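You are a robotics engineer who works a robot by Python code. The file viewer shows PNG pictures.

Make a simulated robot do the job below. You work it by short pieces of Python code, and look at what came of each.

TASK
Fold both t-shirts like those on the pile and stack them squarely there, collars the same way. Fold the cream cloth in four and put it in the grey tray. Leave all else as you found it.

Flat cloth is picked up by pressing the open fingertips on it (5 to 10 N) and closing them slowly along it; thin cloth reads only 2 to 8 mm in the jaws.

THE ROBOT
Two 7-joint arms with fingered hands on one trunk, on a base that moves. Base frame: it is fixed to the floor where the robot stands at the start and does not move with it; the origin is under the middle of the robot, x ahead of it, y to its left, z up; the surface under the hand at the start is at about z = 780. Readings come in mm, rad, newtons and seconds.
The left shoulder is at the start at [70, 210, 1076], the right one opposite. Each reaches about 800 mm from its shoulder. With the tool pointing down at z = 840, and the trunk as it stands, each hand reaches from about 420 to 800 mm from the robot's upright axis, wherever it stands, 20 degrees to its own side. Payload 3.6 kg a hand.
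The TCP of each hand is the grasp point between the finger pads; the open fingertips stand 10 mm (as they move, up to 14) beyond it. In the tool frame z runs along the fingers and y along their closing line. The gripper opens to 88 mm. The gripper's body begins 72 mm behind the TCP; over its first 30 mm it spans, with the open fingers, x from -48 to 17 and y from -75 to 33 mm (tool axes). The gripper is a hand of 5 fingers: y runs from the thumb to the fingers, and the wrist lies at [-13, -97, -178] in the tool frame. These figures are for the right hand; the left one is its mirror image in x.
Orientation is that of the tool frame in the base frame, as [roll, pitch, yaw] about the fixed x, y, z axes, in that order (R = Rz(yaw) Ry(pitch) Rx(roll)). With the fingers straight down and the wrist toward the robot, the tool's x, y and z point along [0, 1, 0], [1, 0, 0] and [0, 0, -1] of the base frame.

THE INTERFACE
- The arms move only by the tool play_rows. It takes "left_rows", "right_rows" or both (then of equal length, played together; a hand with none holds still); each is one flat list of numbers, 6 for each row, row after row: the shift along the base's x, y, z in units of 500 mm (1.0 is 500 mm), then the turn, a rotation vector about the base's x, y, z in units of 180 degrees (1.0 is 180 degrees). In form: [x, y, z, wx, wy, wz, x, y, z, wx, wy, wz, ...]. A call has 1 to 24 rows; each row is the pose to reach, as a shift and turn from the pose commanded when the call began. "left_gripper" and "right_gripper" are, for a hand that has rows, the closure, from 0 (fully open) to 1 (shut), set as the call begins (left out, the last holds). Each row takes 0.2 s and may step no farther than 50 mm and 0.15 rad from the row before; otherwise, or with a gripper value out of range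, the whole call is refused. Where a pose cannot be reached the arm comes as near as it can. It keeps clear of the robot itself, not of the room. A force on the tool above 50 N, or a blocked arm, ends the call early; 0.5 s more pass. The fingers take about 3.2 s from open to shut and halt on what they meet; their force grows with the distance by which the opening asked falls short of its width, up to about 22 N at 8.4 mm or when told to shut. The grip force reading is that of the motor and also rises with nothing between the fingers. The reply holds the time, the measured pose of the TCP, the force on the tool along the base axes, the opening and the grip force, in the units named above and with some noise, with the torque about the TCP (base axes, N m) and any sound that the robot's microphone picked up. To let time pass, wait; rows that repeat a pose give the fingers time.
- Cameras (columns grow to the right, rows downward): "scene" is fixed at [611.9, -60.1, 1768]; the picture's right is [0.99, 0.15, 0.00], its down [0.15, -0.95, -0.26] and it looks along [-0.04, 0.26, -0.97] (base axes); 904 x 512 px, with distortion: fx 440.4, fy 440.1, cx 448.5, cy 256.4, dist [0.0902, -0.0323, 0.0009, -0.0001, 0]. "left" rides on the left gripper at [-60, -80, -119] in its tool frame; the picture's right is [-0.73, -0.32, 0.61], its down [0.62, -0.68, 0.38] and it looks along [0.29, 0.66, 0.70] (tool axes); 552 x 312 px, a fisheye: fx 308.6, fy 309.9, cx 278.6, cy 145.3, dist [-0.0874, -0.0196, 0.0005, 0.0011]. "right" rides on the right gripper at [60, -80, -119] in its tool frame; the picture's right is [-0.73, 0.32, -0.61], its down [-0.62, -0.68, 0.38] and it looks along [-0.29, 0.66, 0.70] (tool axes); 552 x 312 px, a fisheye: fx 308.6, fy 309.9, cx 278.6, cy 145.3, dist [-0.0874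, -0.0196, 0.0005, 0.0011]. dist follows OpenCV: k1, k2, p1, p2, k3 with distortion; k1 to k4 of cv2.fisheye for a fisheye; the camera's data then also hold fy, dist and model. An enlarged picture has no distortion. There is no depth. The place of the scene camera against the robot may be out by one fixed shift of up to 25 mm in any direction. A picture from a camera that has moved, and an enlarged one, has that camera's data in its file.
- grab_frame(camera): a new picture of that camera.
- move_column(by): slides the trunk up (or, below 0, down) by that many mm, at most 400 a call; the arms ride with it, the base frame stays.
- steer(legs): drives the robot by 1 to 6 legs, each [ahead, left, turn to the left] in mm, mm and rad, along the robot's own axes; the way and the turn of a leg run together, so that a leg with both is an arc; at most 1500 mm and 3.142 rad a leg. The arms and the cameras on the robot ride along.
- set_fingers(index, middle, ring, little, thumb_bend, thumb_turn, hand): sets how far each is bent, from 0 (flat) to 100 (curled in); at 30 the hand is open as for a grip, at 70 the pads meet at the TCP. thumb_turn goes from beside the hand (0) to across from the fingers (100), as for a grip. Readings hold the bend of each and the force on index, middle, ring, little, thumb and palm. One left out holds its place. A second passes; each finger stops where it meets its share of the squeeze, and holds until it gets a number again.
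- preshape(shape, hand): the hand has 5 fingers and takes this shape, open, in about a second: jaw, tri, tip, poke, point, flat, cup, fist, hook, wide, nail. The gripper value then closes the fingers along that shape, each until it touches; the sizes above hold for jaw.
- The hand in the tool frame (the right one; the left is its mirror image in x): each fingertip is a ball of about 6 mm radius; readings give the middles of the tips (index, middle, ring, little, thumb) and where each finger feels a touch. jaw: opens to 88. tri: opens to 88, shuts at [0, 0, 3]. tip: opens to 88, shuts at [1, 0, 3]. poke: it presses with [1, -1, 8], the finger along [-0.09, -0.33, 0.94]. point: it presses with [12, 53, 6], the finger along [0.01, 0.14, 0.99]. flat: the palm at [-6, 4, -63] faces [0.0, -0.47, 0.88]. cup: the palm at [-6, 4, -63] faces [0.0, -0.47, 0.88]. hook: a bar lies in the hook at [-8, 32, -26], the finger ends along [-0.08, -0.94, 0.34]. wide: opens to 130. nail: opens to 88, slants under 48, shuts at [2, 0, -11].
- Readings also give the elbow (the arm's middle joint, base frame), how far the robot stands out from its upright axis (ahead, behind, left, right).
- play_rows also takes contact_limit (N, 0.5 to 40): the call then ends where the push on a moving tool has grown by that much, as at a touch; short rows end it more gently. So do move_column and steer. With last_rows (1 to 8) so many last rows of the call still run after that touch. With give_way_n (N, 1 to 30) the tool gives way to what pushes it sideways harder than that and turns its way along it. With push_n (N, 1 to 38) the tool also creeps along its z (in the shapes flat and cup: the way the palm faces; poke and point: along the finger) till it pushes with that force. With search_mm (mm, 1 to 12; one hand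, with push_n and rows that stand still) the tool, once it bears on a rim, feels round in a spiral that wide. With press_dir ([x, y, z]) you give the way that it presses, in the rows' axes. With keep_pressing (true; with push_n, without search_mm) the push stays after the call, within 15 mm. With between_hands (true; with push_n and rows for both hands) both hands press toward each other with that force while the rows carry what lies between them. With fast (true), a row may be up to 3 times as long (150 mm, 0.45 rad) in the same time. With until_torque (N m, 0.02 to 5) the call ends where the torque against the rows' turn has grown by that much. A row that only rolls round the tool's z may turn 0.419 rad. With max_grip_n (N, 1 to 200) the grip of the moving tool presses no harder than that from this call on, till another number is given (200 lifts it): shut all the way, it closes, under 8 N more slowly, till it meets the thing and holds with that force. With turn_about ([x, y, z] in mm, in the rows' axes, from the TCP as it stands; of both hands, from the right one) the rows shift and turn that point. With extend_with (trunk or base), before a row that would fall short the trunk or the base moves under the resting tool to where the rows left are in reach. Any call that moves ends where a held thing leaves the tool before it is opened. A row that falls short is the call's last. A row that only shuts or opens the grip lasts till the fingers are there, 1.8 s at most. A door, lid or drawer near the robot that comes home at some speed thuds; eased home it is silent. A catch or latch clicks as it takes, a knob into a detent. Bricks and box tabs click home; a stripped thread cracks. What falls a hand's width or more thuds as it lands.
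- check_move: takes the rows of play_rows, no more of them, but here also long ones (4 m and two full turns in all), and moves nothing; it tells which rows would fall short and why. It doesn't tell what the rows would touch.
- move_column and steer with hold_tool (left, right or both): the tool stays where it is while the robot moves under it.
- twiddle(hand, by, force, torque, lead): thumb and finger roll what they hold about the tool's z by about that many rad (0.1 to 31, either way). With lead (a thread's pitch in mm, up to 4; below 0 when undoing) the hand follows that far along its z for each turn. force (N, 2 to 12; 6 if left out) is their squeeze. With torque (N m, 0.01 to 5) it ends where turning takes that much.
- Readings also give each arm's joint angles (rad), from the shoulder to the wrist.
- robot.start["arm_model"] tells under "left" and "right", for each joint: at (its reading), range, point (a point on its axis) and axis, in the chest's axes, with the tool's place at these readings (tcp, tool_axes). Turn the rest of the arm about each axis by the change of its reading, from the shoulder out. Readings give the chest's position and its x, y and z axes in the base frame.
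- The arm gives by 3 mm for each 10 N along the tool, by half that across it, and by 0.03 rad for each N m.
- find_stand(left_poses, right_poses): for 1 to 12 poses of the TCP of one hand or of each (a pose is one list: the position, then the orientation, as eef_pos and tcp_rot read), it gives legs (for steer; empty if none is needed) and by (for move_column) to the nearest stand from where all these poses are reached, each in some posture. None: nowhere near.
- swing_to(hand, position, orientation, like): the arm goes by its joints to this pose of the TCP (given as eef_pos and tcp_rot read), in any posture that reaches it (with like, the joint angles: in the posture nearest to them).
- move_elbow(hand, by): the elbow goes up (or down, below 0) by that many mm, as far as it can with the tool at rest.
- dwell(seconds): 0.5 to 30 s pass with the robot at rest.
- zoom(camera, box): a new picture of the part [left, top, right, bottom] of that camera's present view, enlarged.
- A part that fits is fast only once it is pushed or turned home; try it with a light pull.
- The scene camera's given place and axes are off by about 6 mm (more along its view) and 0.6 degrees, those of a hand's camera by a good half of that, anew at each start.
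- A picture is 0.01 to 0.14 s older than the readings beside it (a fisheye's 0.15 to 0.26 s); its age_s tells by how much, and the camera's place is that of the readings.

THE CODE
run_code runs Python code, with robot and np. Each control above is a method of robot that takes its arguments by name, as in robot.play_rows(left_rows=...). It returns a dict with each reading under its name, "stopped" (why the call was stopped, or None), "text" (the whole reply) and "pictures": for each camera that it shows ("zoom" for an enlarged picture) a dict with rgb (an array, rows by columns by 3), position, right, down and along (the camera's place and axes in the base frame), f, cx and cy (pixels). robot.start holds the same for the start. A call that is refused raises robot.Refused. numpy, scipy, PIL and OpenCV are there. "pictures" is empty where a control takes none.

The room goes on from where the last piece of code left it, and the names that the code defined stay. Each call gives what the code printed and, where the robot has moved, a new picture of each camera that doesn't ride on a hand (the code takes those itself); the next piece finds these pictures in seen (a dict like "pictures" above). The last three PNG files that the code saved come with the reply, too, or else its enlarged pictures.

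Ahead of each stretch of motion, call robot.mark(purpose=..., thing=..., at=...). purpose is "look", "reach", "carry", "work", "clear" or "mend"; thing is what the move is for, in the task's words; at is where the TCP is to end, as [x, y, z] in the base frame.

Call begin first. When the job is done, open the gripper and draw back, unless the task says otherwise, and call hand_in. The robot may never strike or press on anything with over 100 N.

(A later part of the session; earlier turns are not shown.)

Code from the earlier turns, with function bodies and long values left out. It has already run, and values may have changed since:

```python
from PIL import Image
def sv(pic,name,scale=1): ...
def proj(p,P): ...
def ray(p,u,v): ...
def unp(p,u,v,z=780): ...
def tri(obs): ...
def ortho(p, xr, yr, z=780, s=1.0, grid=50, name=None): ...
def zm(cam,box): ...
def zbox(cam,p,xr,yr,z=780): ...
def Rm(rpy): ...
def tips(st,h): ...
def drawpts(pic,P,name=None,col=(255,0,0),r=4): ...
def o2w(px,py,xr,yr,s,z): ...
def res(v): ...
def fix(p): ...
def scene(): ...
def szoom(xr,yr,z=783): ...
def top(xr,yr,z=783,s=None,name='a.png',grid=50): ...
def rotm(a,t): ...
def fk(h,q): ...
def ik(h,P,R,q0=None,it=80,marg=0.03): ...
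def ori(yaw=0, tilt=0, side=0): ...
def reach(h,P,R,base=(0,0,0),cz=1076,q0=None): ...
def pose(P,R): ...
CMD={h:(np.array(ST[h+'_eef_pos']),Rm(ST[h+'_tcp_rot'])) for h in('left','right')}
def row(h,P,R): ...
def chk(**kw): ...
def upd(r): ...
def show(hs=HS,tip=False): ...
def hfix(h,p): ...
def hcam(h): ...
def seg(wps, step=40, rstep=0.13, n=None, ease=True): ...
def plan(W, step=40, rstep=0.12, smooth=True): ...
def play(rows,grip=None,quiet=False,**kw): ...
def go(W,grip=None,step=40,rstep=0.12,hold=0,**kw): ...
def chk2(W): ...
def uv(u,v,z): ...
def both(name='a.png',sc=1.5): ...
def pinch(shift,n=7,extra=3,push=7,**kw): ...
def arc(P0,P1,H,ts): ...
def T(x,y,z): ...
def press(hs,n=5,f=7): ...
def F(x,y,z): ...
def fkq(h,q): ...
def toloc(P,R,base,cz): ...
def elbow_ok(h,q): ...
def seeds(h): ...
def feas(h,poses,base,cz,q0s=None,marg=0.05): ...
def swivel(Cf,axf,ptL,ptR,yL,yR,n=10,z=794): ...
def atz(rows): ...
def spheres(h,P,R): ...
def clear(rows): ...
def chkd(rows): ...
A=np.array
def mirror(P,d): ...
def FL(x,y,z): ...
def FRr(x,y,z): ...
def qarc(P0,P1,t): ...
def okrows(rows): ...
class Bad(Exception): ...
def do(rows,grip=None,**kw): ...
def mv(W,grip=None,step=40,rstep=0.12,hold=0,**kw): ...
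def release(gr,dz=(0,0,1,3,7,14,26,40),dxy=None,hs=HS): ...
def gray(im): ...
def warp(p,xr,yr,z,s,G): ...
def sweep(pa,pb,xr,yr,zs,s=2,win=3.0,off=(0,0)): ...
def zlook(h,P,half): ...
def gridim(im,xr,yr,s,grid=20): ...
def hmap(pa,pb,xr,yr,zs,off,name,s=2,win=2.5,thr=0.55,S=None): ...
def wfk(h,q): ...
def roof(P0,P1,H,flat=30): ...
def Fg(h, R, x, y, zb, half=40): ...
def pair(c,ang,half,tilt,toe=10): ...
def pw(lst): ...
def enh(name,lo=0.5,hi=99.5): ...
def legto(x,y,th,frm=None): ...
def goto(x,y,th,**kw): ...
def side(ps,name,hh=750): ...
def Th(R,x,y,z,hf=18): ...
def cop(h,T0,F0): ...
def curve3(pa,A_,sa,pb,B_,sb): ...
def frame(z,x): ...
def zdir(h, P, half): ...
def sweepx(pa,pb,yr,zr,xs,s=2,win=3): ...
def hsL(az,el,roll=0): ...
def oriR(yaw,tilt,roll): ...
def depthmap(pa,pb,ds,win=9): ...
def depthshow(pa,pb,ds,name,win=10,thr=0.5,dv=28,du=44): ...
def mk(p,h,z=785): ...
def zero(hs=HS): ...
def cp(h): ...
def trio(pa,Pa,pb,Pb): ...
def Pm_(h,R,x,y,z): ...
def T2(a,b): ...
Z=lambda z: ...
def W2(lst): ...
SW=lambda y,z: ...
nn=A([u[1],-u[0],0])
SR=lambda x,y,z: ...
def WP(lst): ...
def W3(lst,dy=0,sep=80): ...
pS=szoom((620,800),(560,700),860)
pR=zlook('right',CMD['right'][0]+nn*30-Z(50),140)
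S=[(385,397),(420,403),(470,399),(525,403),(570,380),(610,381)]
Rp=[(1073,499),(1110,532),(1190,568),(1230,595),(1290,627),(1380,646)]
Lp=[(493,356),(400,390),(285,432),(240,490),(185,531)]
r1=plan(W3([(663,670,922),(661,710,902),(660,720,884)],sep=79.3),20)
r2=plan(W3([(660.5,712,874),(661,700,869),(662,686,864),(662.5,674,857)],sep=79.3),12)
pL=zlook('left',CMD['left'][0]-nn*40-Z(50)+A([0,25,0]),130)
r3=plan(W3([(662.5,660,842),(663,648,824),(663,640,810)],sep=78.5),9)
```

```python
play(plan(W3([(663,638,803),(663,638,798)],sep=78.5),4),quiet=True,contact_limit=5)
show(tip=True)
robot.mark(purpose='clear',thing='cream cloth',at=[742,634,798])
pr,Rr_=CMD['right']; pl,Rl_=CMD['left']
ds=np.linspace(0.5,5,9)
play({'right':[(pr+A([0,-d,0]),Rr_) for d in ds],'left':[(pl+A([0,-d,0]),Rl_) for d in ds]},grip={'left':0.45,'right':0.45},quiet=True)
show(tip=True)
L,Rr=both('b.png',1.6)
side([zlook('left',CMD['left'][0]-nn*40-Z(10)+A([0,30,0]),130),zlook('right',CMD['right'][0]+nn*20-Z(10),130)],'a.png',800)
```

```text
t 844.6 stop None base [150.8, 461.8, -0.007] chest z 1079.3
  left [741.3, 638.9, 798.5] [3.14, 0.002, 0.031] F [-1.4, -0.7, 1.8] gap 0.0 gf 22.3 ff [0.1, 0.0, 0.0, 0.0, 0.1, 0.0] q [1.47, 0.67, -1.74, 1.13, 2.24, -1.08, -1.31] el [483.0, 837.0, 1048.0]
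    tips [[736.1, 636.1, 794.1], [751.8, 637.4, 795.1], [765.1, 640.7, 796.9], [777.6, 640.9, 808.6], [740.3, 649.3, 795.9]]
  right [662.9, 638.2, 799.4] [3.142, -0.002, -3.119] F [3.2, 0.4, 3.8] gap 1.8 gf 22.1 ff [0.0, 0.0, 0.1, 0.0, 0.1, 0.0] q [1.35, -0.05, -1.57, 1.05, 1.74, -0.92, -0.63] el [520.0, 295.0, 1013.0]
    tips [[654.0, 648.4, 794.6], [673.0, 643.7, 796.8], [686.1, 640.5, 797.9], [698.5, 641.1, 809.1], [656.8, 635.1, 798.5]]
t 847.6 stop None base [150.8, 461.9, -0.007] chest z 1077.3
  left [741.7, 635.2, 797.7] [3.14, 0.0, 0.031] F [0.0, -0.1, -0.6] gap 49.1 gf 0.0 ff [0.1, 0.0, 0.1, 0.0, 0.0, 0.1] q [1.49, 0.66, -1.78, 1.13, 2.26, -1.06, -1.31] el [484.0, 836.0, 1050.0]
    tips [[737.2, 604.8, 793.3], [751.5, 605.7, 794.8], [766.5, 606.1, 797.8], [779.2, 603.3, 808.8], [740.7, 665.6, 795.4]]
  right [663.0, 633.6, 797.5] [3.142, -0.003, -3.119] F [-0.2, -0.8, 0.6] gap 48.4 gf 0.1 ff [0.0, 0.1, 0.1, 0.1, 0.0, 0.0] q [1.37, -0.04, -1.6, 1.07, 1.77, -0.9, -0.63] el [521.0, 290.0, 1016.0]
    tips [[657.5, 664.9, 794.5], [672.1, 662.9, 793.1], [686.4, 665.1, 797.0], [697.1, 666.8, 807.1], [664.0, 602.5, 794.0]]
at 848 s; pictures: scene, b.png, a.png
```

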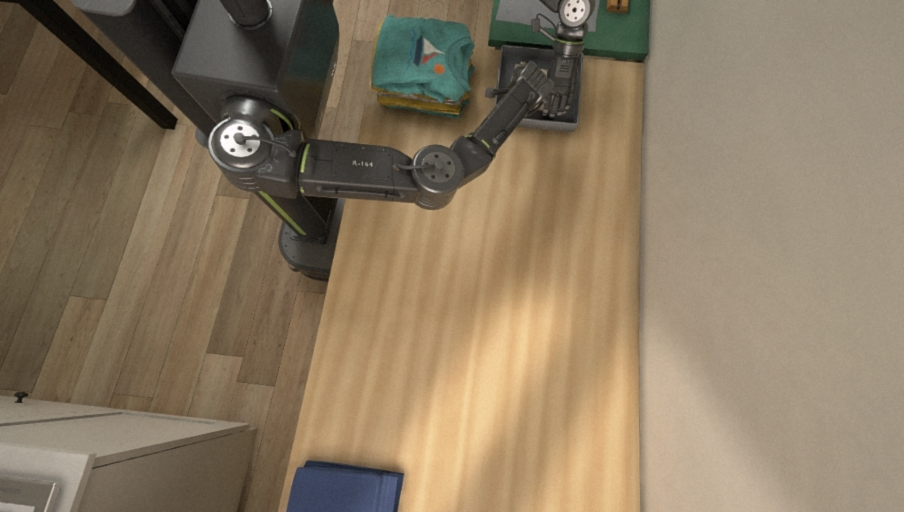

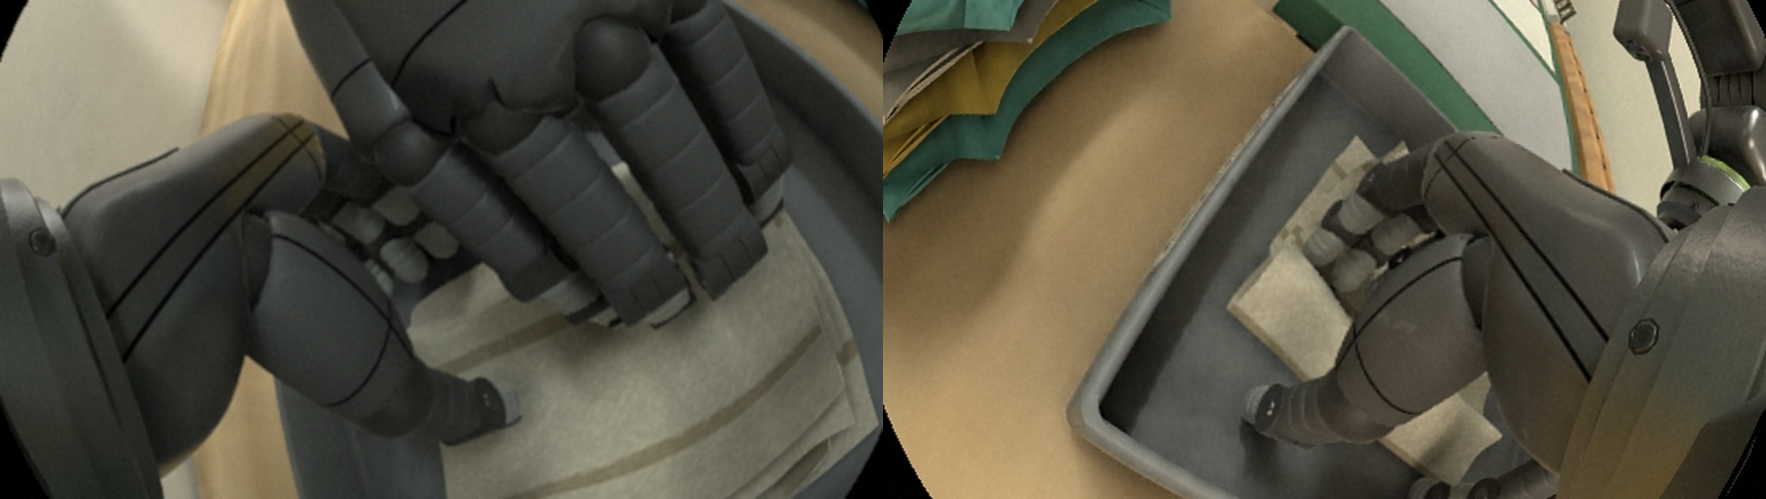

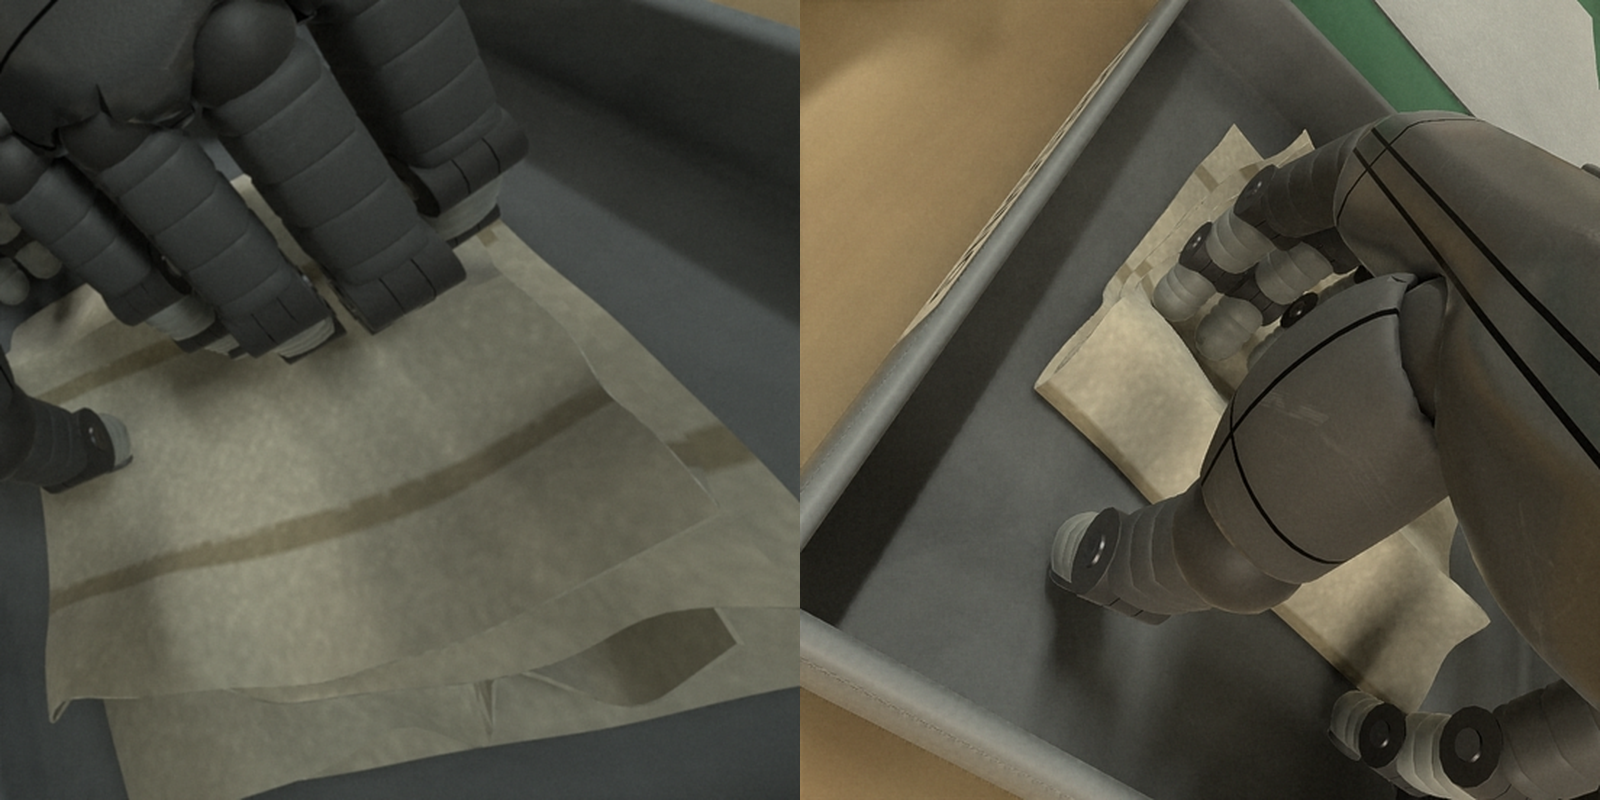

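```python
robot.mark(purpose='clear',thing='cream cloth',at=[600,470,940])
pr,Rr_=CMD['right']; pl,Rl_=CMD['left']
W={'right':[(pr+Z(25),Rr_),(pr+A([-4,-4,75]),Rr_),(A([640,560,915.]),ori(85,0)),(A([615,470,925.]),ori(75,0))],
   'left':[(pl+Z(25),Rl_),(pl+A([2,4,60]),Rl_),(A([738,650,880.]),ori(-86,0)),(A([735,655,885.]),ori(-84,0))]}
rows=plan(W,22); chkd(rows)
play(rows,quiet=True)
show()
L,Rr=both('b.png',1.6)
pL=zlook('left',A([705,670,790.]),110); pR=zlook('right',A([705,670,790.]),70)
side([pL,pR],'a.png',800)
ortho(pL,(600,820),(550,770),787,4,20,'c.png')
```

```text
every row is in reach
rows 12 clear (np.float64(-2.1), 0)
t 850.6 stop None base [150.8, 461.8, -0.007] chest z 1079.0
  left [735.4, 653.8, 884.8] [3.138, -0.007, 0.103] F [0.0, -0.5, -0.4] gap 49.1 gf 0.2 ff [0.1, 0.0, 0.0, 0.1, 0.1, 0.0] q [1.67, 0.77, -1.78, 1.28, 2.26, -1.11, -1.15] el [465.0, 864.0, 1096.0]
  right [614.7, 469.1, 925.1] [-3.136, 0.0, 2.882] F [1.1, -0.9, 0.4] gap 48.6 gf 0.1 ff [0.0, 0.0, 0.0, 0.1, 0.1, 0.1] q [1.64, 0.6, -1.58, 1.9, 1.65, -0.94, -0.02] el [490.0, 101.0, 1099.0]
at 851 s; pictures: scene, b.png, a.png, c.png
```

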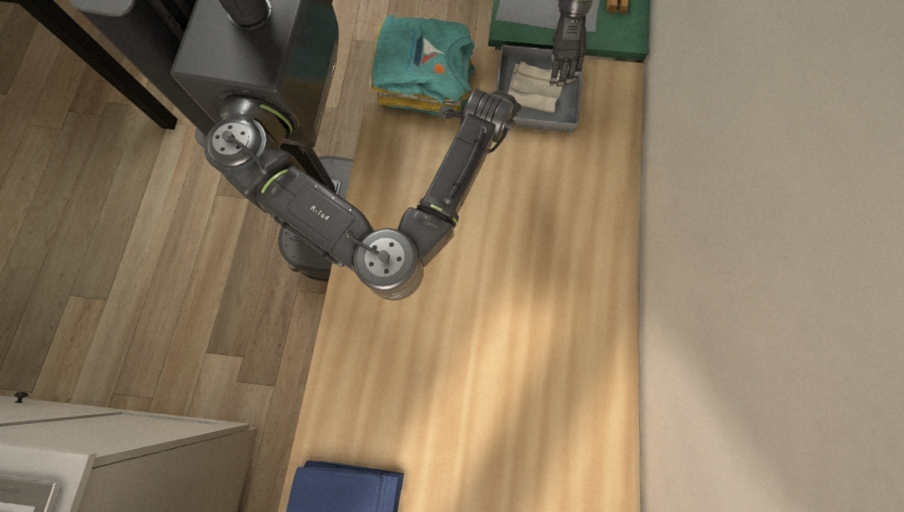

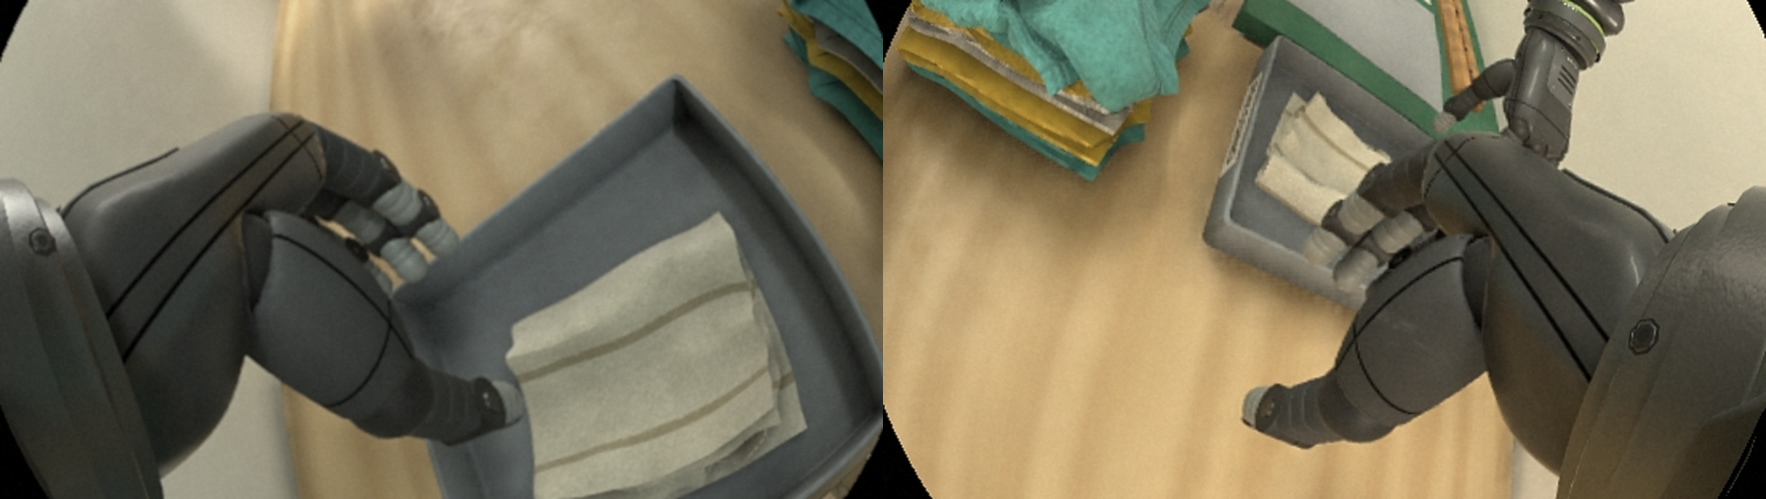

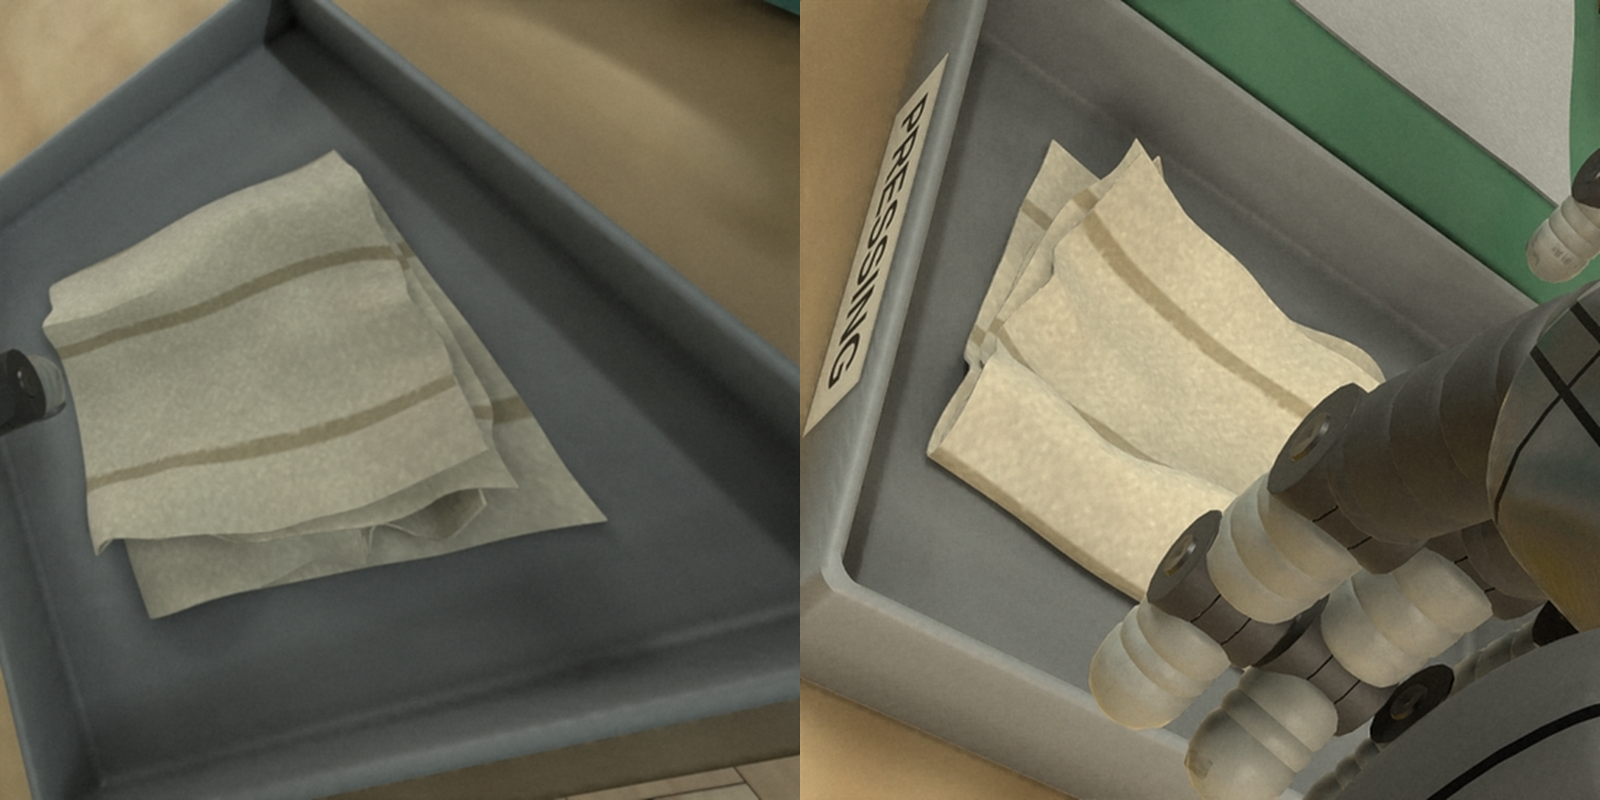

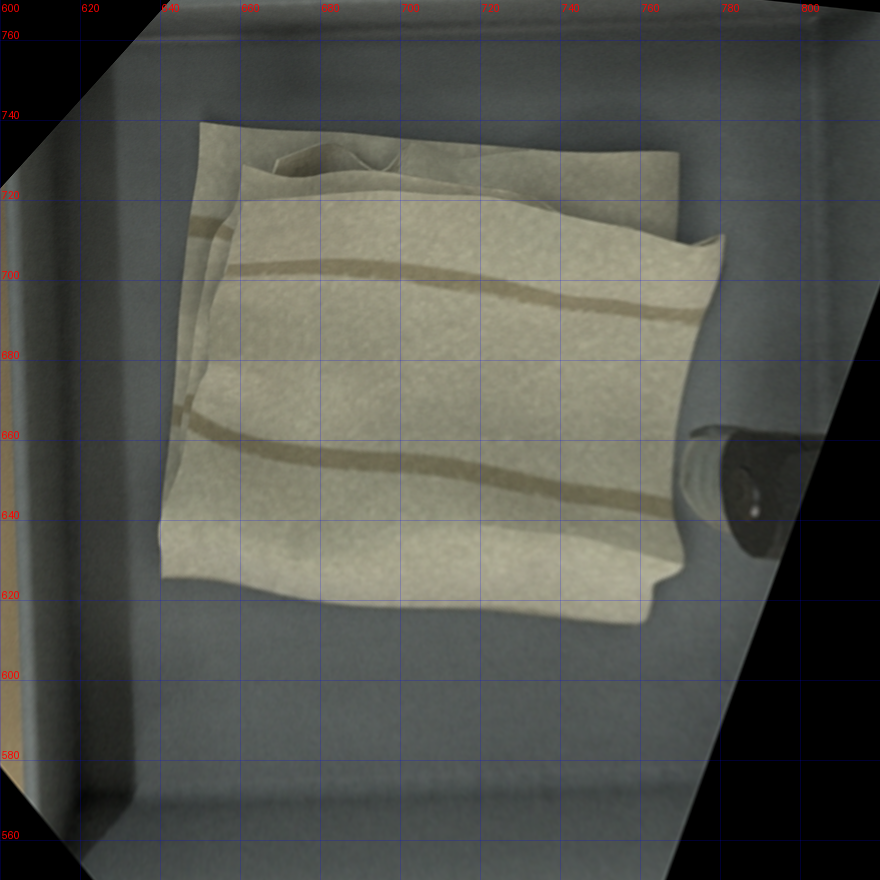

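```python
k=552/800
def TT(a,b): X,e=tri([(pL,a[0]*k,a[1]*k),(pR,(b[0]-800)*k,b[1]*k)]); return X.round(0).tolist(),round(e[0],1)
print('bottom corner',TT((606,521),(1053,141)))
for b in [(1138,140),(1160,158)]:
    print('top',TT((490,450),b),'third',TT((518,488),b))
print('ridge',TT((362,178),(982,368)),'nose corner',TT((334,151),(930,455)))
pS=szoom((610,810),(570,760),790); Image.fromarray(pS['rgb']).resize((1356,770),Image.LANCZOS).save('a.png')
```

```text
bottom corner ([651.0, 739.0, 782.0], 1.5)
top ([662.0, 721.0, 811.0], 0.1) third ([663.0, 728.0, 806.0], 1.5)
top ([665.0, 719.0, 813.0], 3.4) third ([666.0, 727.0, 808.0], 4.9)
ridge ([642.0, 643.0, 797.0], 1.0) nose corner ([641.0, 625.0, 784.0], 0.6)
at 851 s; pictures: a.png
```

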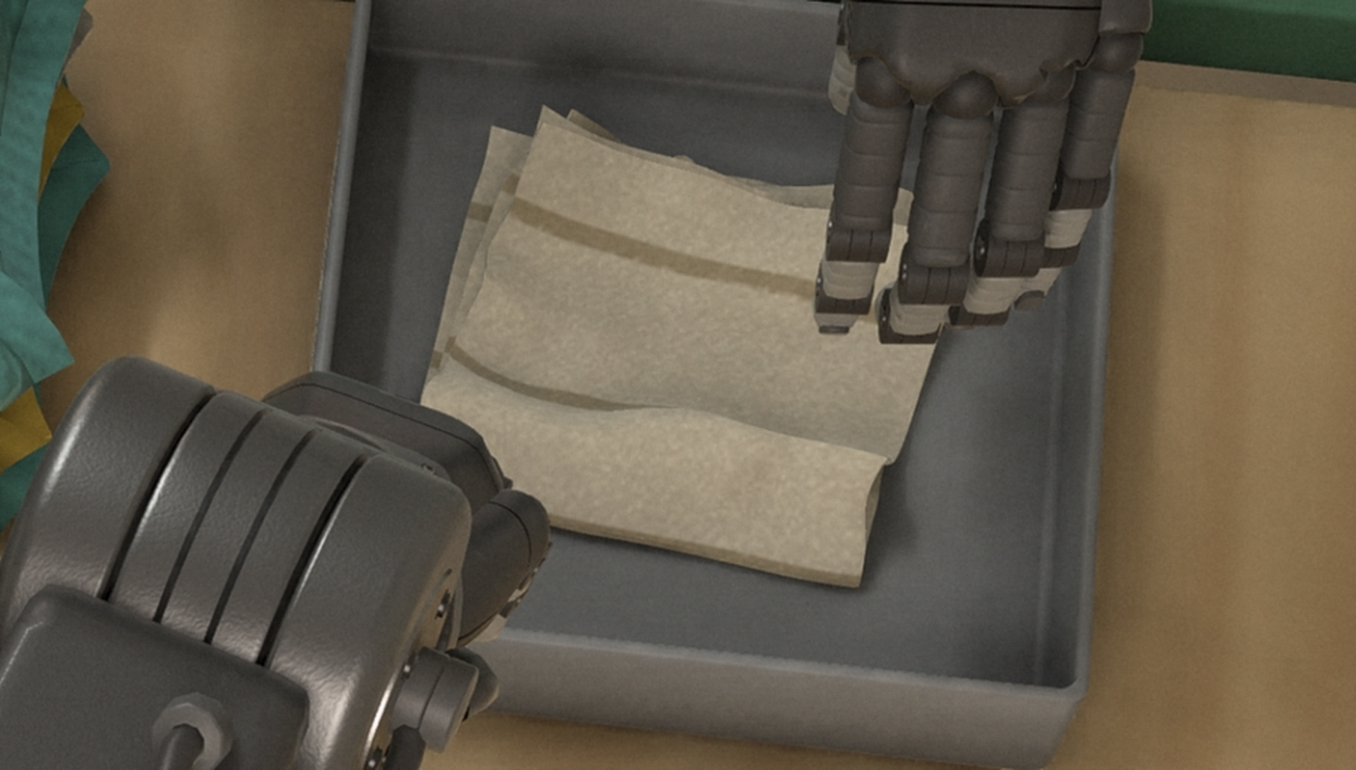

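```python
robot.mark(purpose='work',thing='cream cloth',at=[750,671,794])
RL=ori(-93,0.5)
rows=plan({'left':[(A([745,666,850.]),ori(-90,0.5)),(A([750,671,820.]),RL)]},16); chkd(rows)
play(rows,grip={'left':0.37},quiet=True)
play({'left':[(A([750,671,z]),RL) for z in (813,806,801,798)]},grip={'left':0.16},quiet=True)
press(['left'],5,6)
show(['left'],tip=True)
side([zlook('left',A([715,680,790.]),140),zlook('right',A([705,670,790.]),70)],'a.png',800)
```

```text
every row is in reach
rows 5 clear (np.float64(127.8), 0)
t 855.2 stop None base [150.8, 461.9, -0.007] chest z 1079.1
  left [749.7, 670.6, 795.4] [3.129, -0.003, -0.051] F [-0.5, -0.1, 6.4] gap 68.8 gf 0.9 ff [0.0, 0.1, 0.0, 0.1, 0.0, 0.0] q [1.44, 0.64, -1.7, 0.95, 2.28, -1.22, -1.51] el [486.0, 830.0, 1040.1]
    tips [[742.5, 631.0, 792.1], [756.8, 630.9, 793.7], [771.0, 634.2, 795.8], [783.3, 632.9, 806.9], [751.0, 710.5, 791.2]]
at 855 s; pictures: scene, a.png
```

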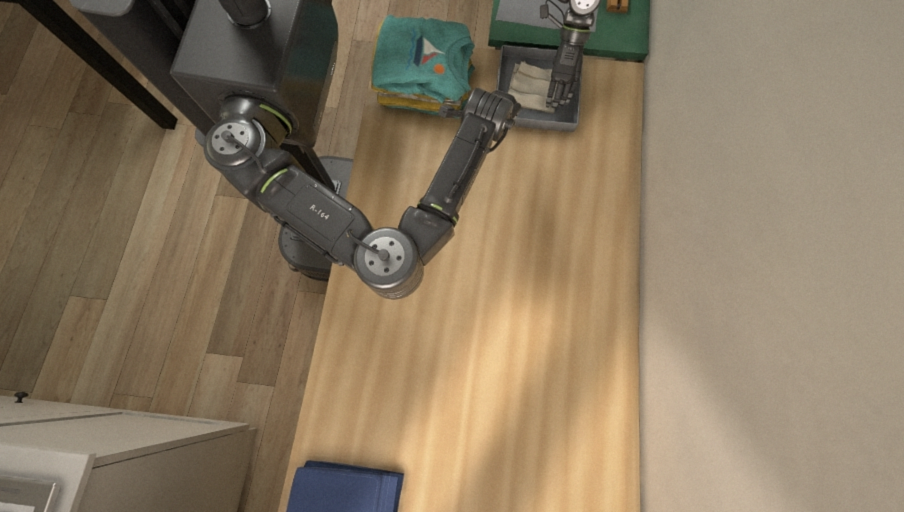

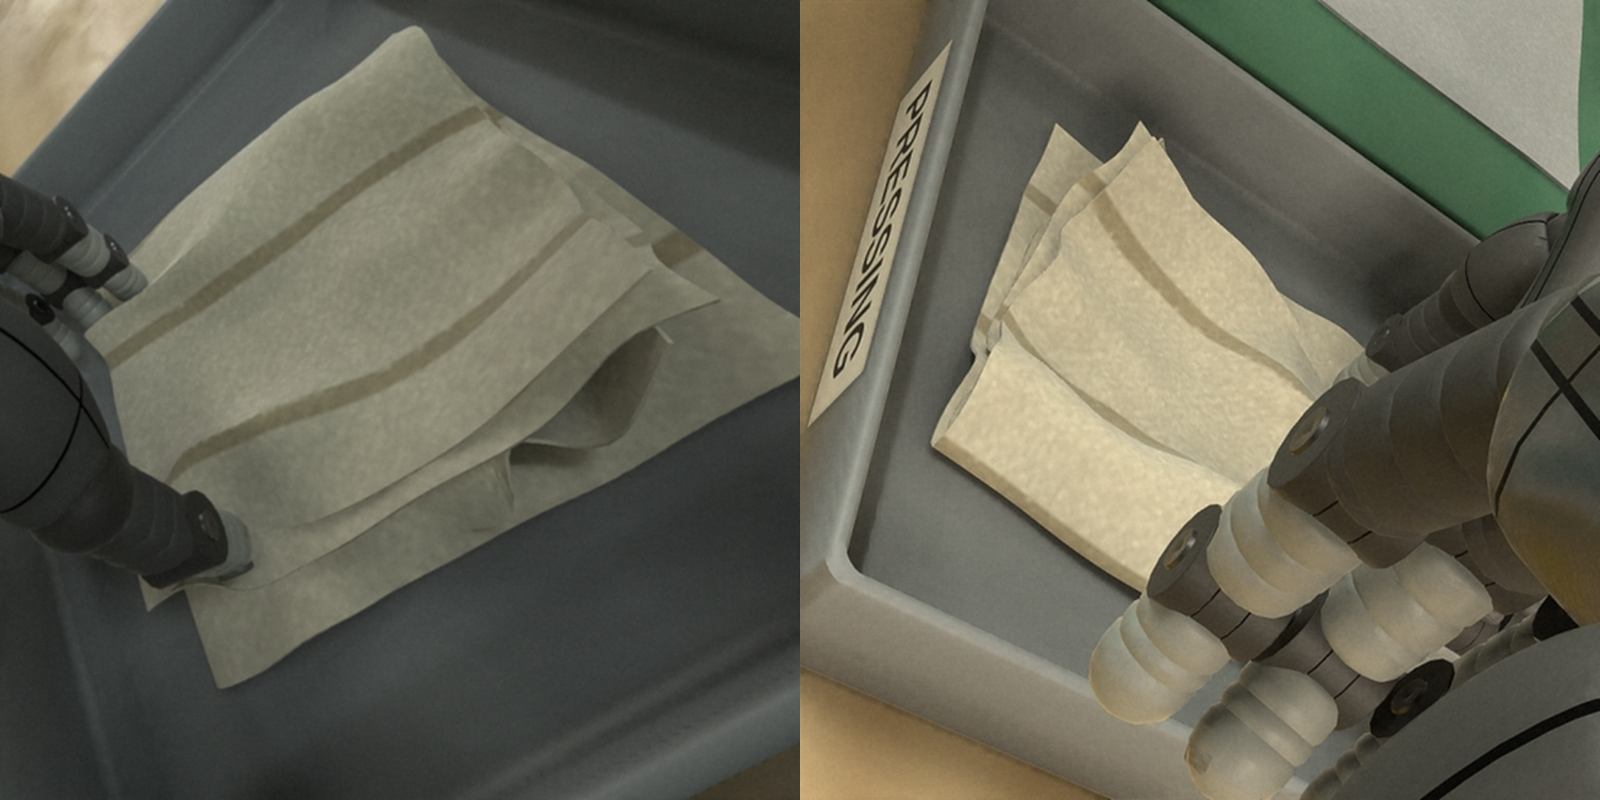

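```python
robot.mark(purpose='work',thing='cream cloth',at=[672,690,835])
play(plan({'left':[(A([750,670.6,808.]),RL),(A([735,676,834.]),RL),(A([700,684,840.]),RL)]},14),quiet=True)
pL=zlook('left',A([705,675,790.]),150); pR=zlook('right',A([705,670,790.]),70)
side([pL,pR],'a.png',800)
ortho(pL,(600,820),(550,770),787,4,20,'c.png')
pS=szoom((610,810),(570,760),790); Image.fromarray(pS['rgb']).resize((1356,770),Image.LANCZOS).save('b.png')
```

```text
at 857 s; pictures: scene, a.png, c.png, b.png
```

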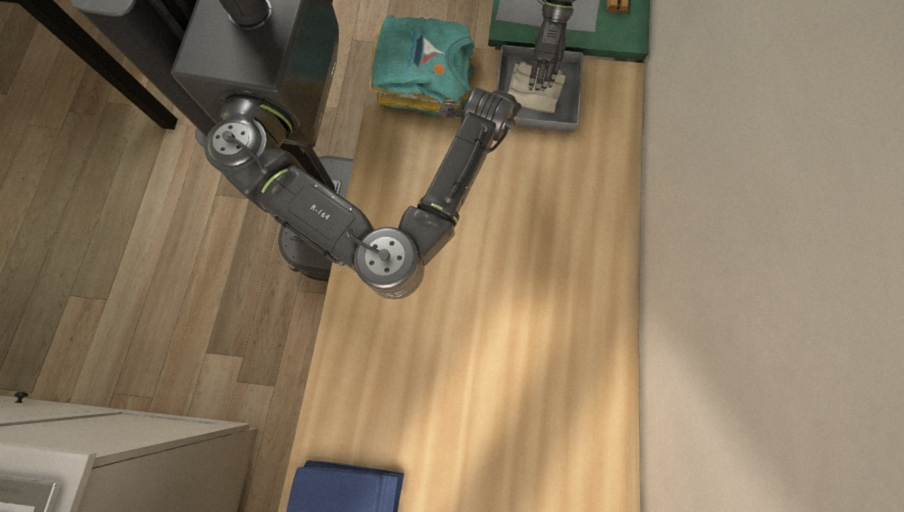

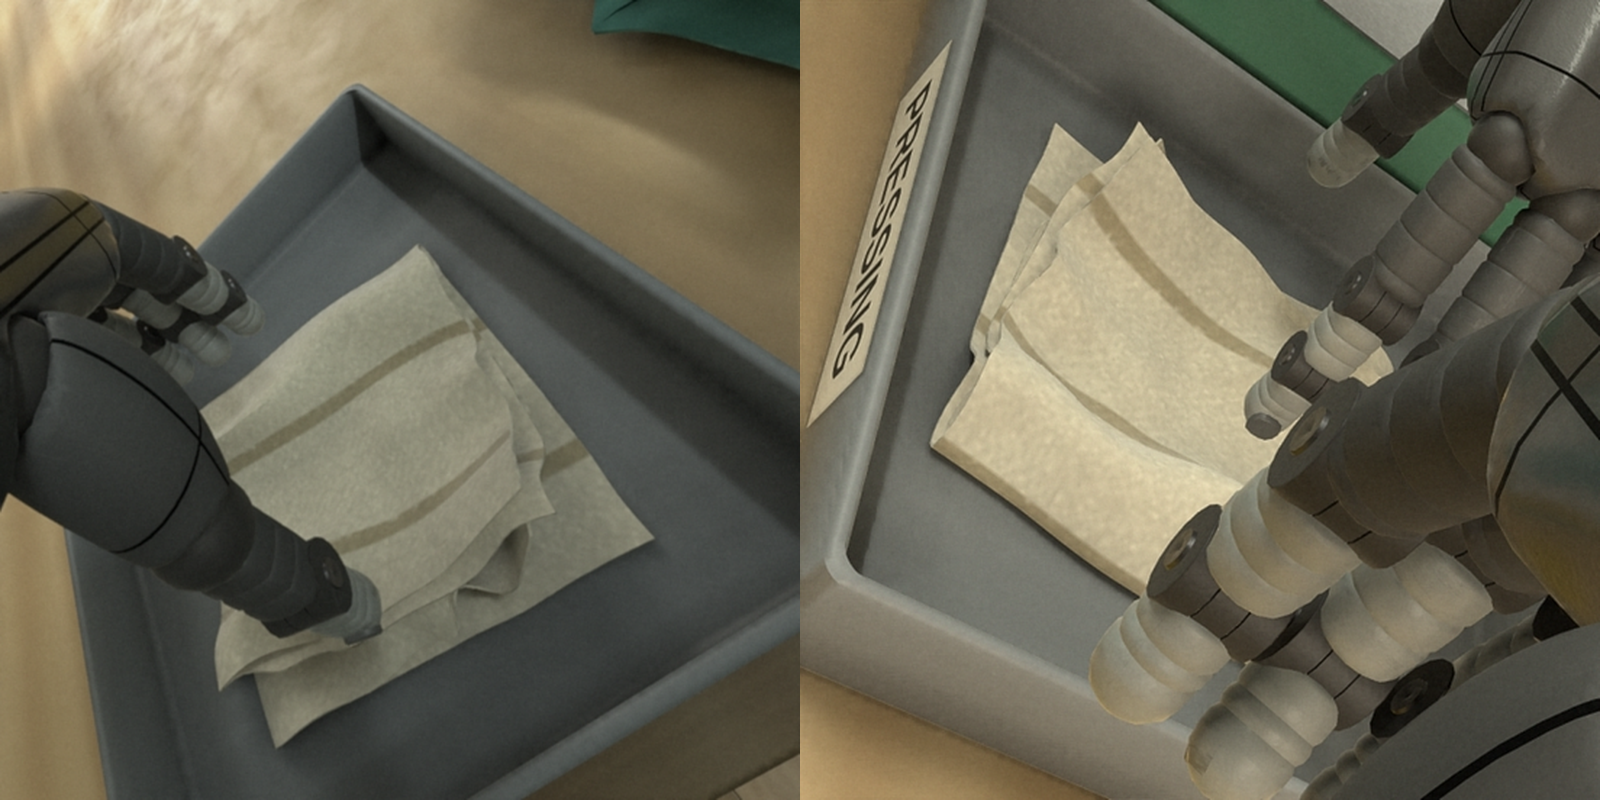

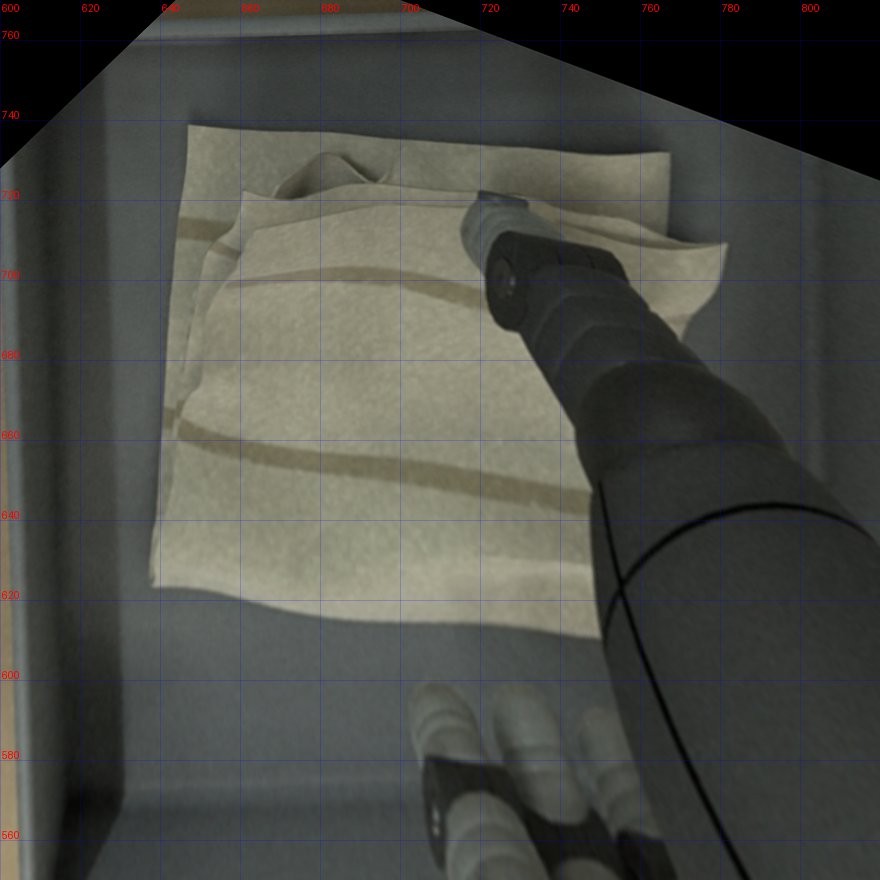

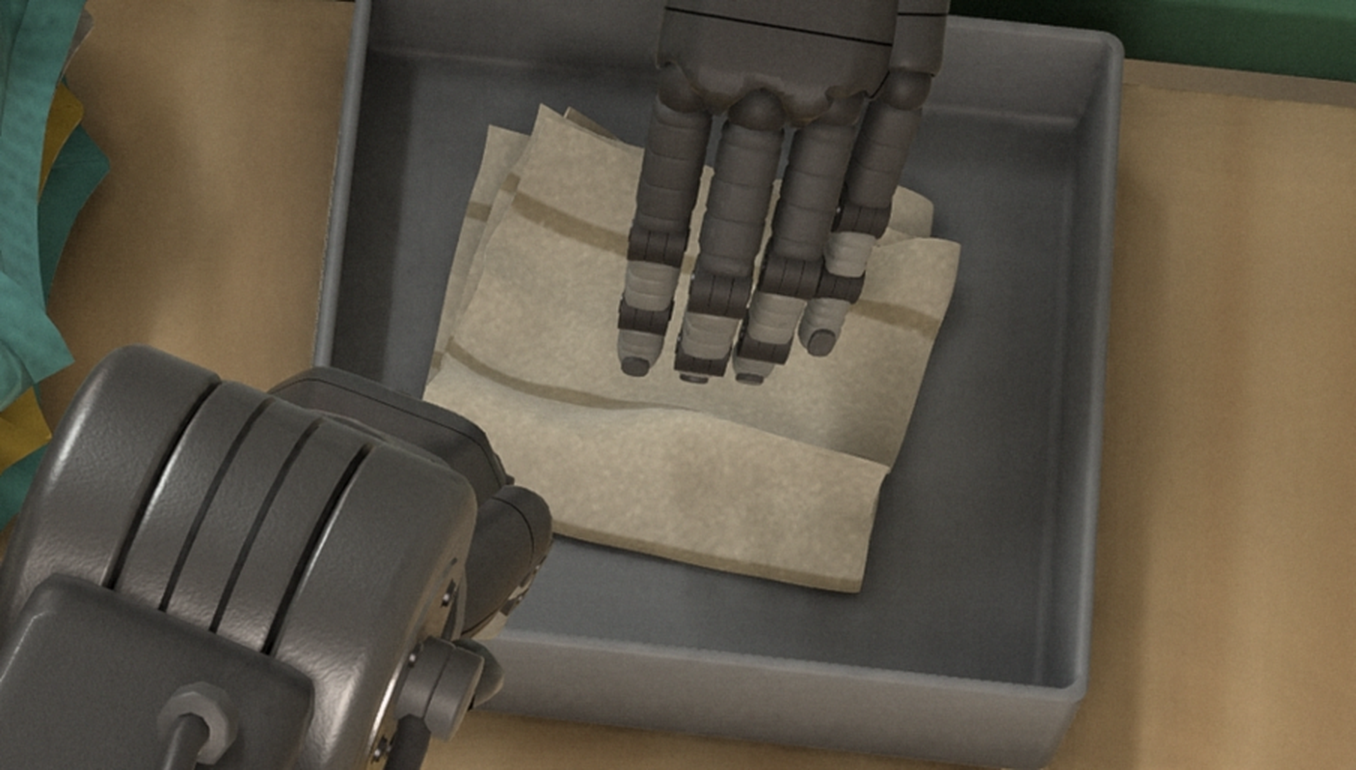

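```python
robot.mark(purpose='work',thing='cream cloth',at=[666,679,795])
rows=plan({'left':[(A([682,681,834.]),RL),(A([672,679.5,823.]),RL)]},9); chkd(rows)
play(rows,grip={'left':1-53/88},quiet=True)
play({'left':[(A(p,float),RL) for p in [(670.5,681,817),(669,683,811),(668,684.5,806)]]},grip={'left':1-63/88},quiet=True)
play({'left':[(A(p,float),RL) for p in [(667.5,683,803),(667,681.5,801),(666.5,680,799.5),(666,679,798)]]},grip={'left':1-79/88},quiet=True)
press(['left'],5,6)
show(['left'],tip=True)
side([zlook('left',A([680,680,790.]),150),zlook('right',A([695,670,790.]),70)],'a.png',800)
```

```text
every row is in reach
rows 4 clear (np.float64(130.6), 2)
t 863.2 stop None base [150.8, 461.8, -0.007] chest z 1077.8
  left [666.4, 678.6, 794.8] [3.131, -0.007, -0.047] F [-0.2, -0.6, 5.8] gap 77.2 gf 0.0 ff [0.0, 0.1, 0.0, 0.0, 0.1, 0.0] q [1.46, 0.94, -1.74, 1.49, 2.18, -1.04, -1.32] el [428.0, 902.0, 1050.0]
    tips [[659.1, 634.1, 791.6], [673.8, 633.5, 792.2], [687.5, 631.2, 795.8], [699.4, 632.2, 810.7], [667.6, 726.0, 791.7]]
at 863 s; pictures: scene, a.png
```

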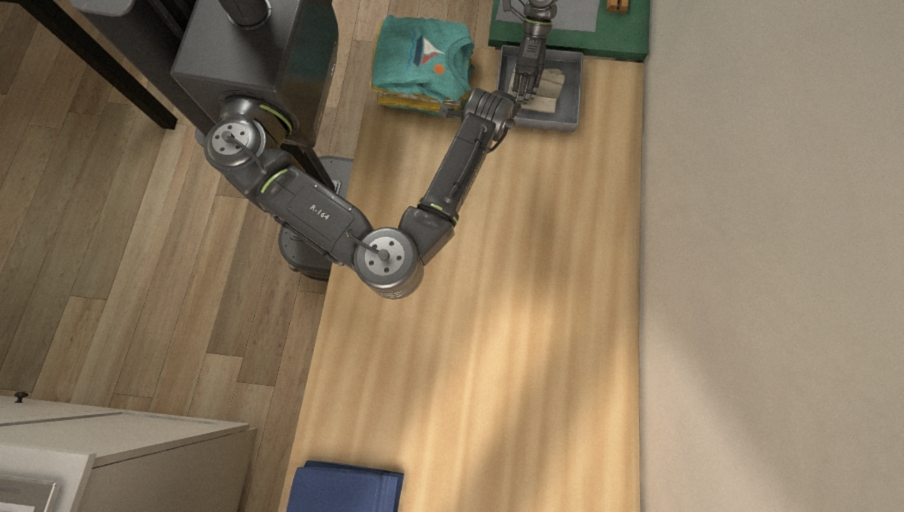

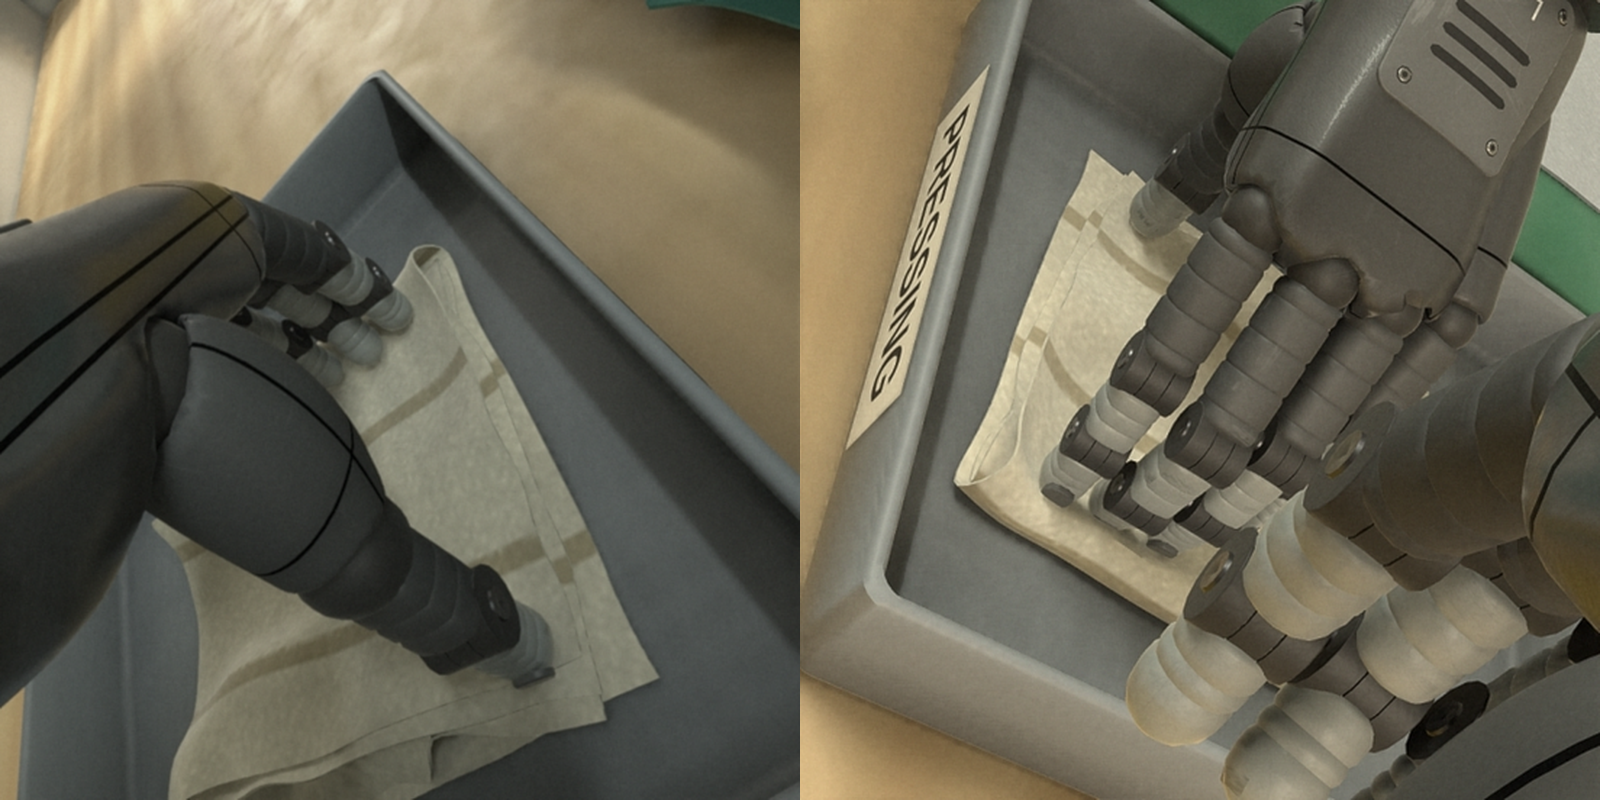

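```python
robot.mark(purpose='clear',thing='cream cloth',at=[725,670,880])
play(plan({'left':[(A([666.4,678.6,806.]),RL),(A([672,677,835.]),RL),(A([725,668,880.]),ori(-88,0))]},14),quiet=True)
show(['left'])
pL=zlook('left',A([705,675,790.]),115); pR=zlook('right',A([705,670,790.]),70)
side([pL,pR],'a.png',800)
ortho(pL,(600,820),(550,770),787,4,20,'c.png')
pS=szoom((610,810),(570,760),790); Image.fromarray(pS['rgb']).resize((1356,770),Image.LANCZOS).save('b.png')
```

```text
t 865.7 stop None base [150.8, 461.8, -0.007] chest z 1077.7
  left [725.2, 668.5, 877.2] [3.142, 0.005, 0.038] F [0.3, -0.1, -0.7] gap 77.2 gf 0.2 ff [0.1, 0.0, 0.1, 0.1, 0.0, 0.1] q [1.6, 0.8, -1.69, 1.27, 2.22, -1.2, -1.2] el [460.0, 871.0, 1081.0]
at 866 s; pictures: scene, a.png, c.png, b.png
```

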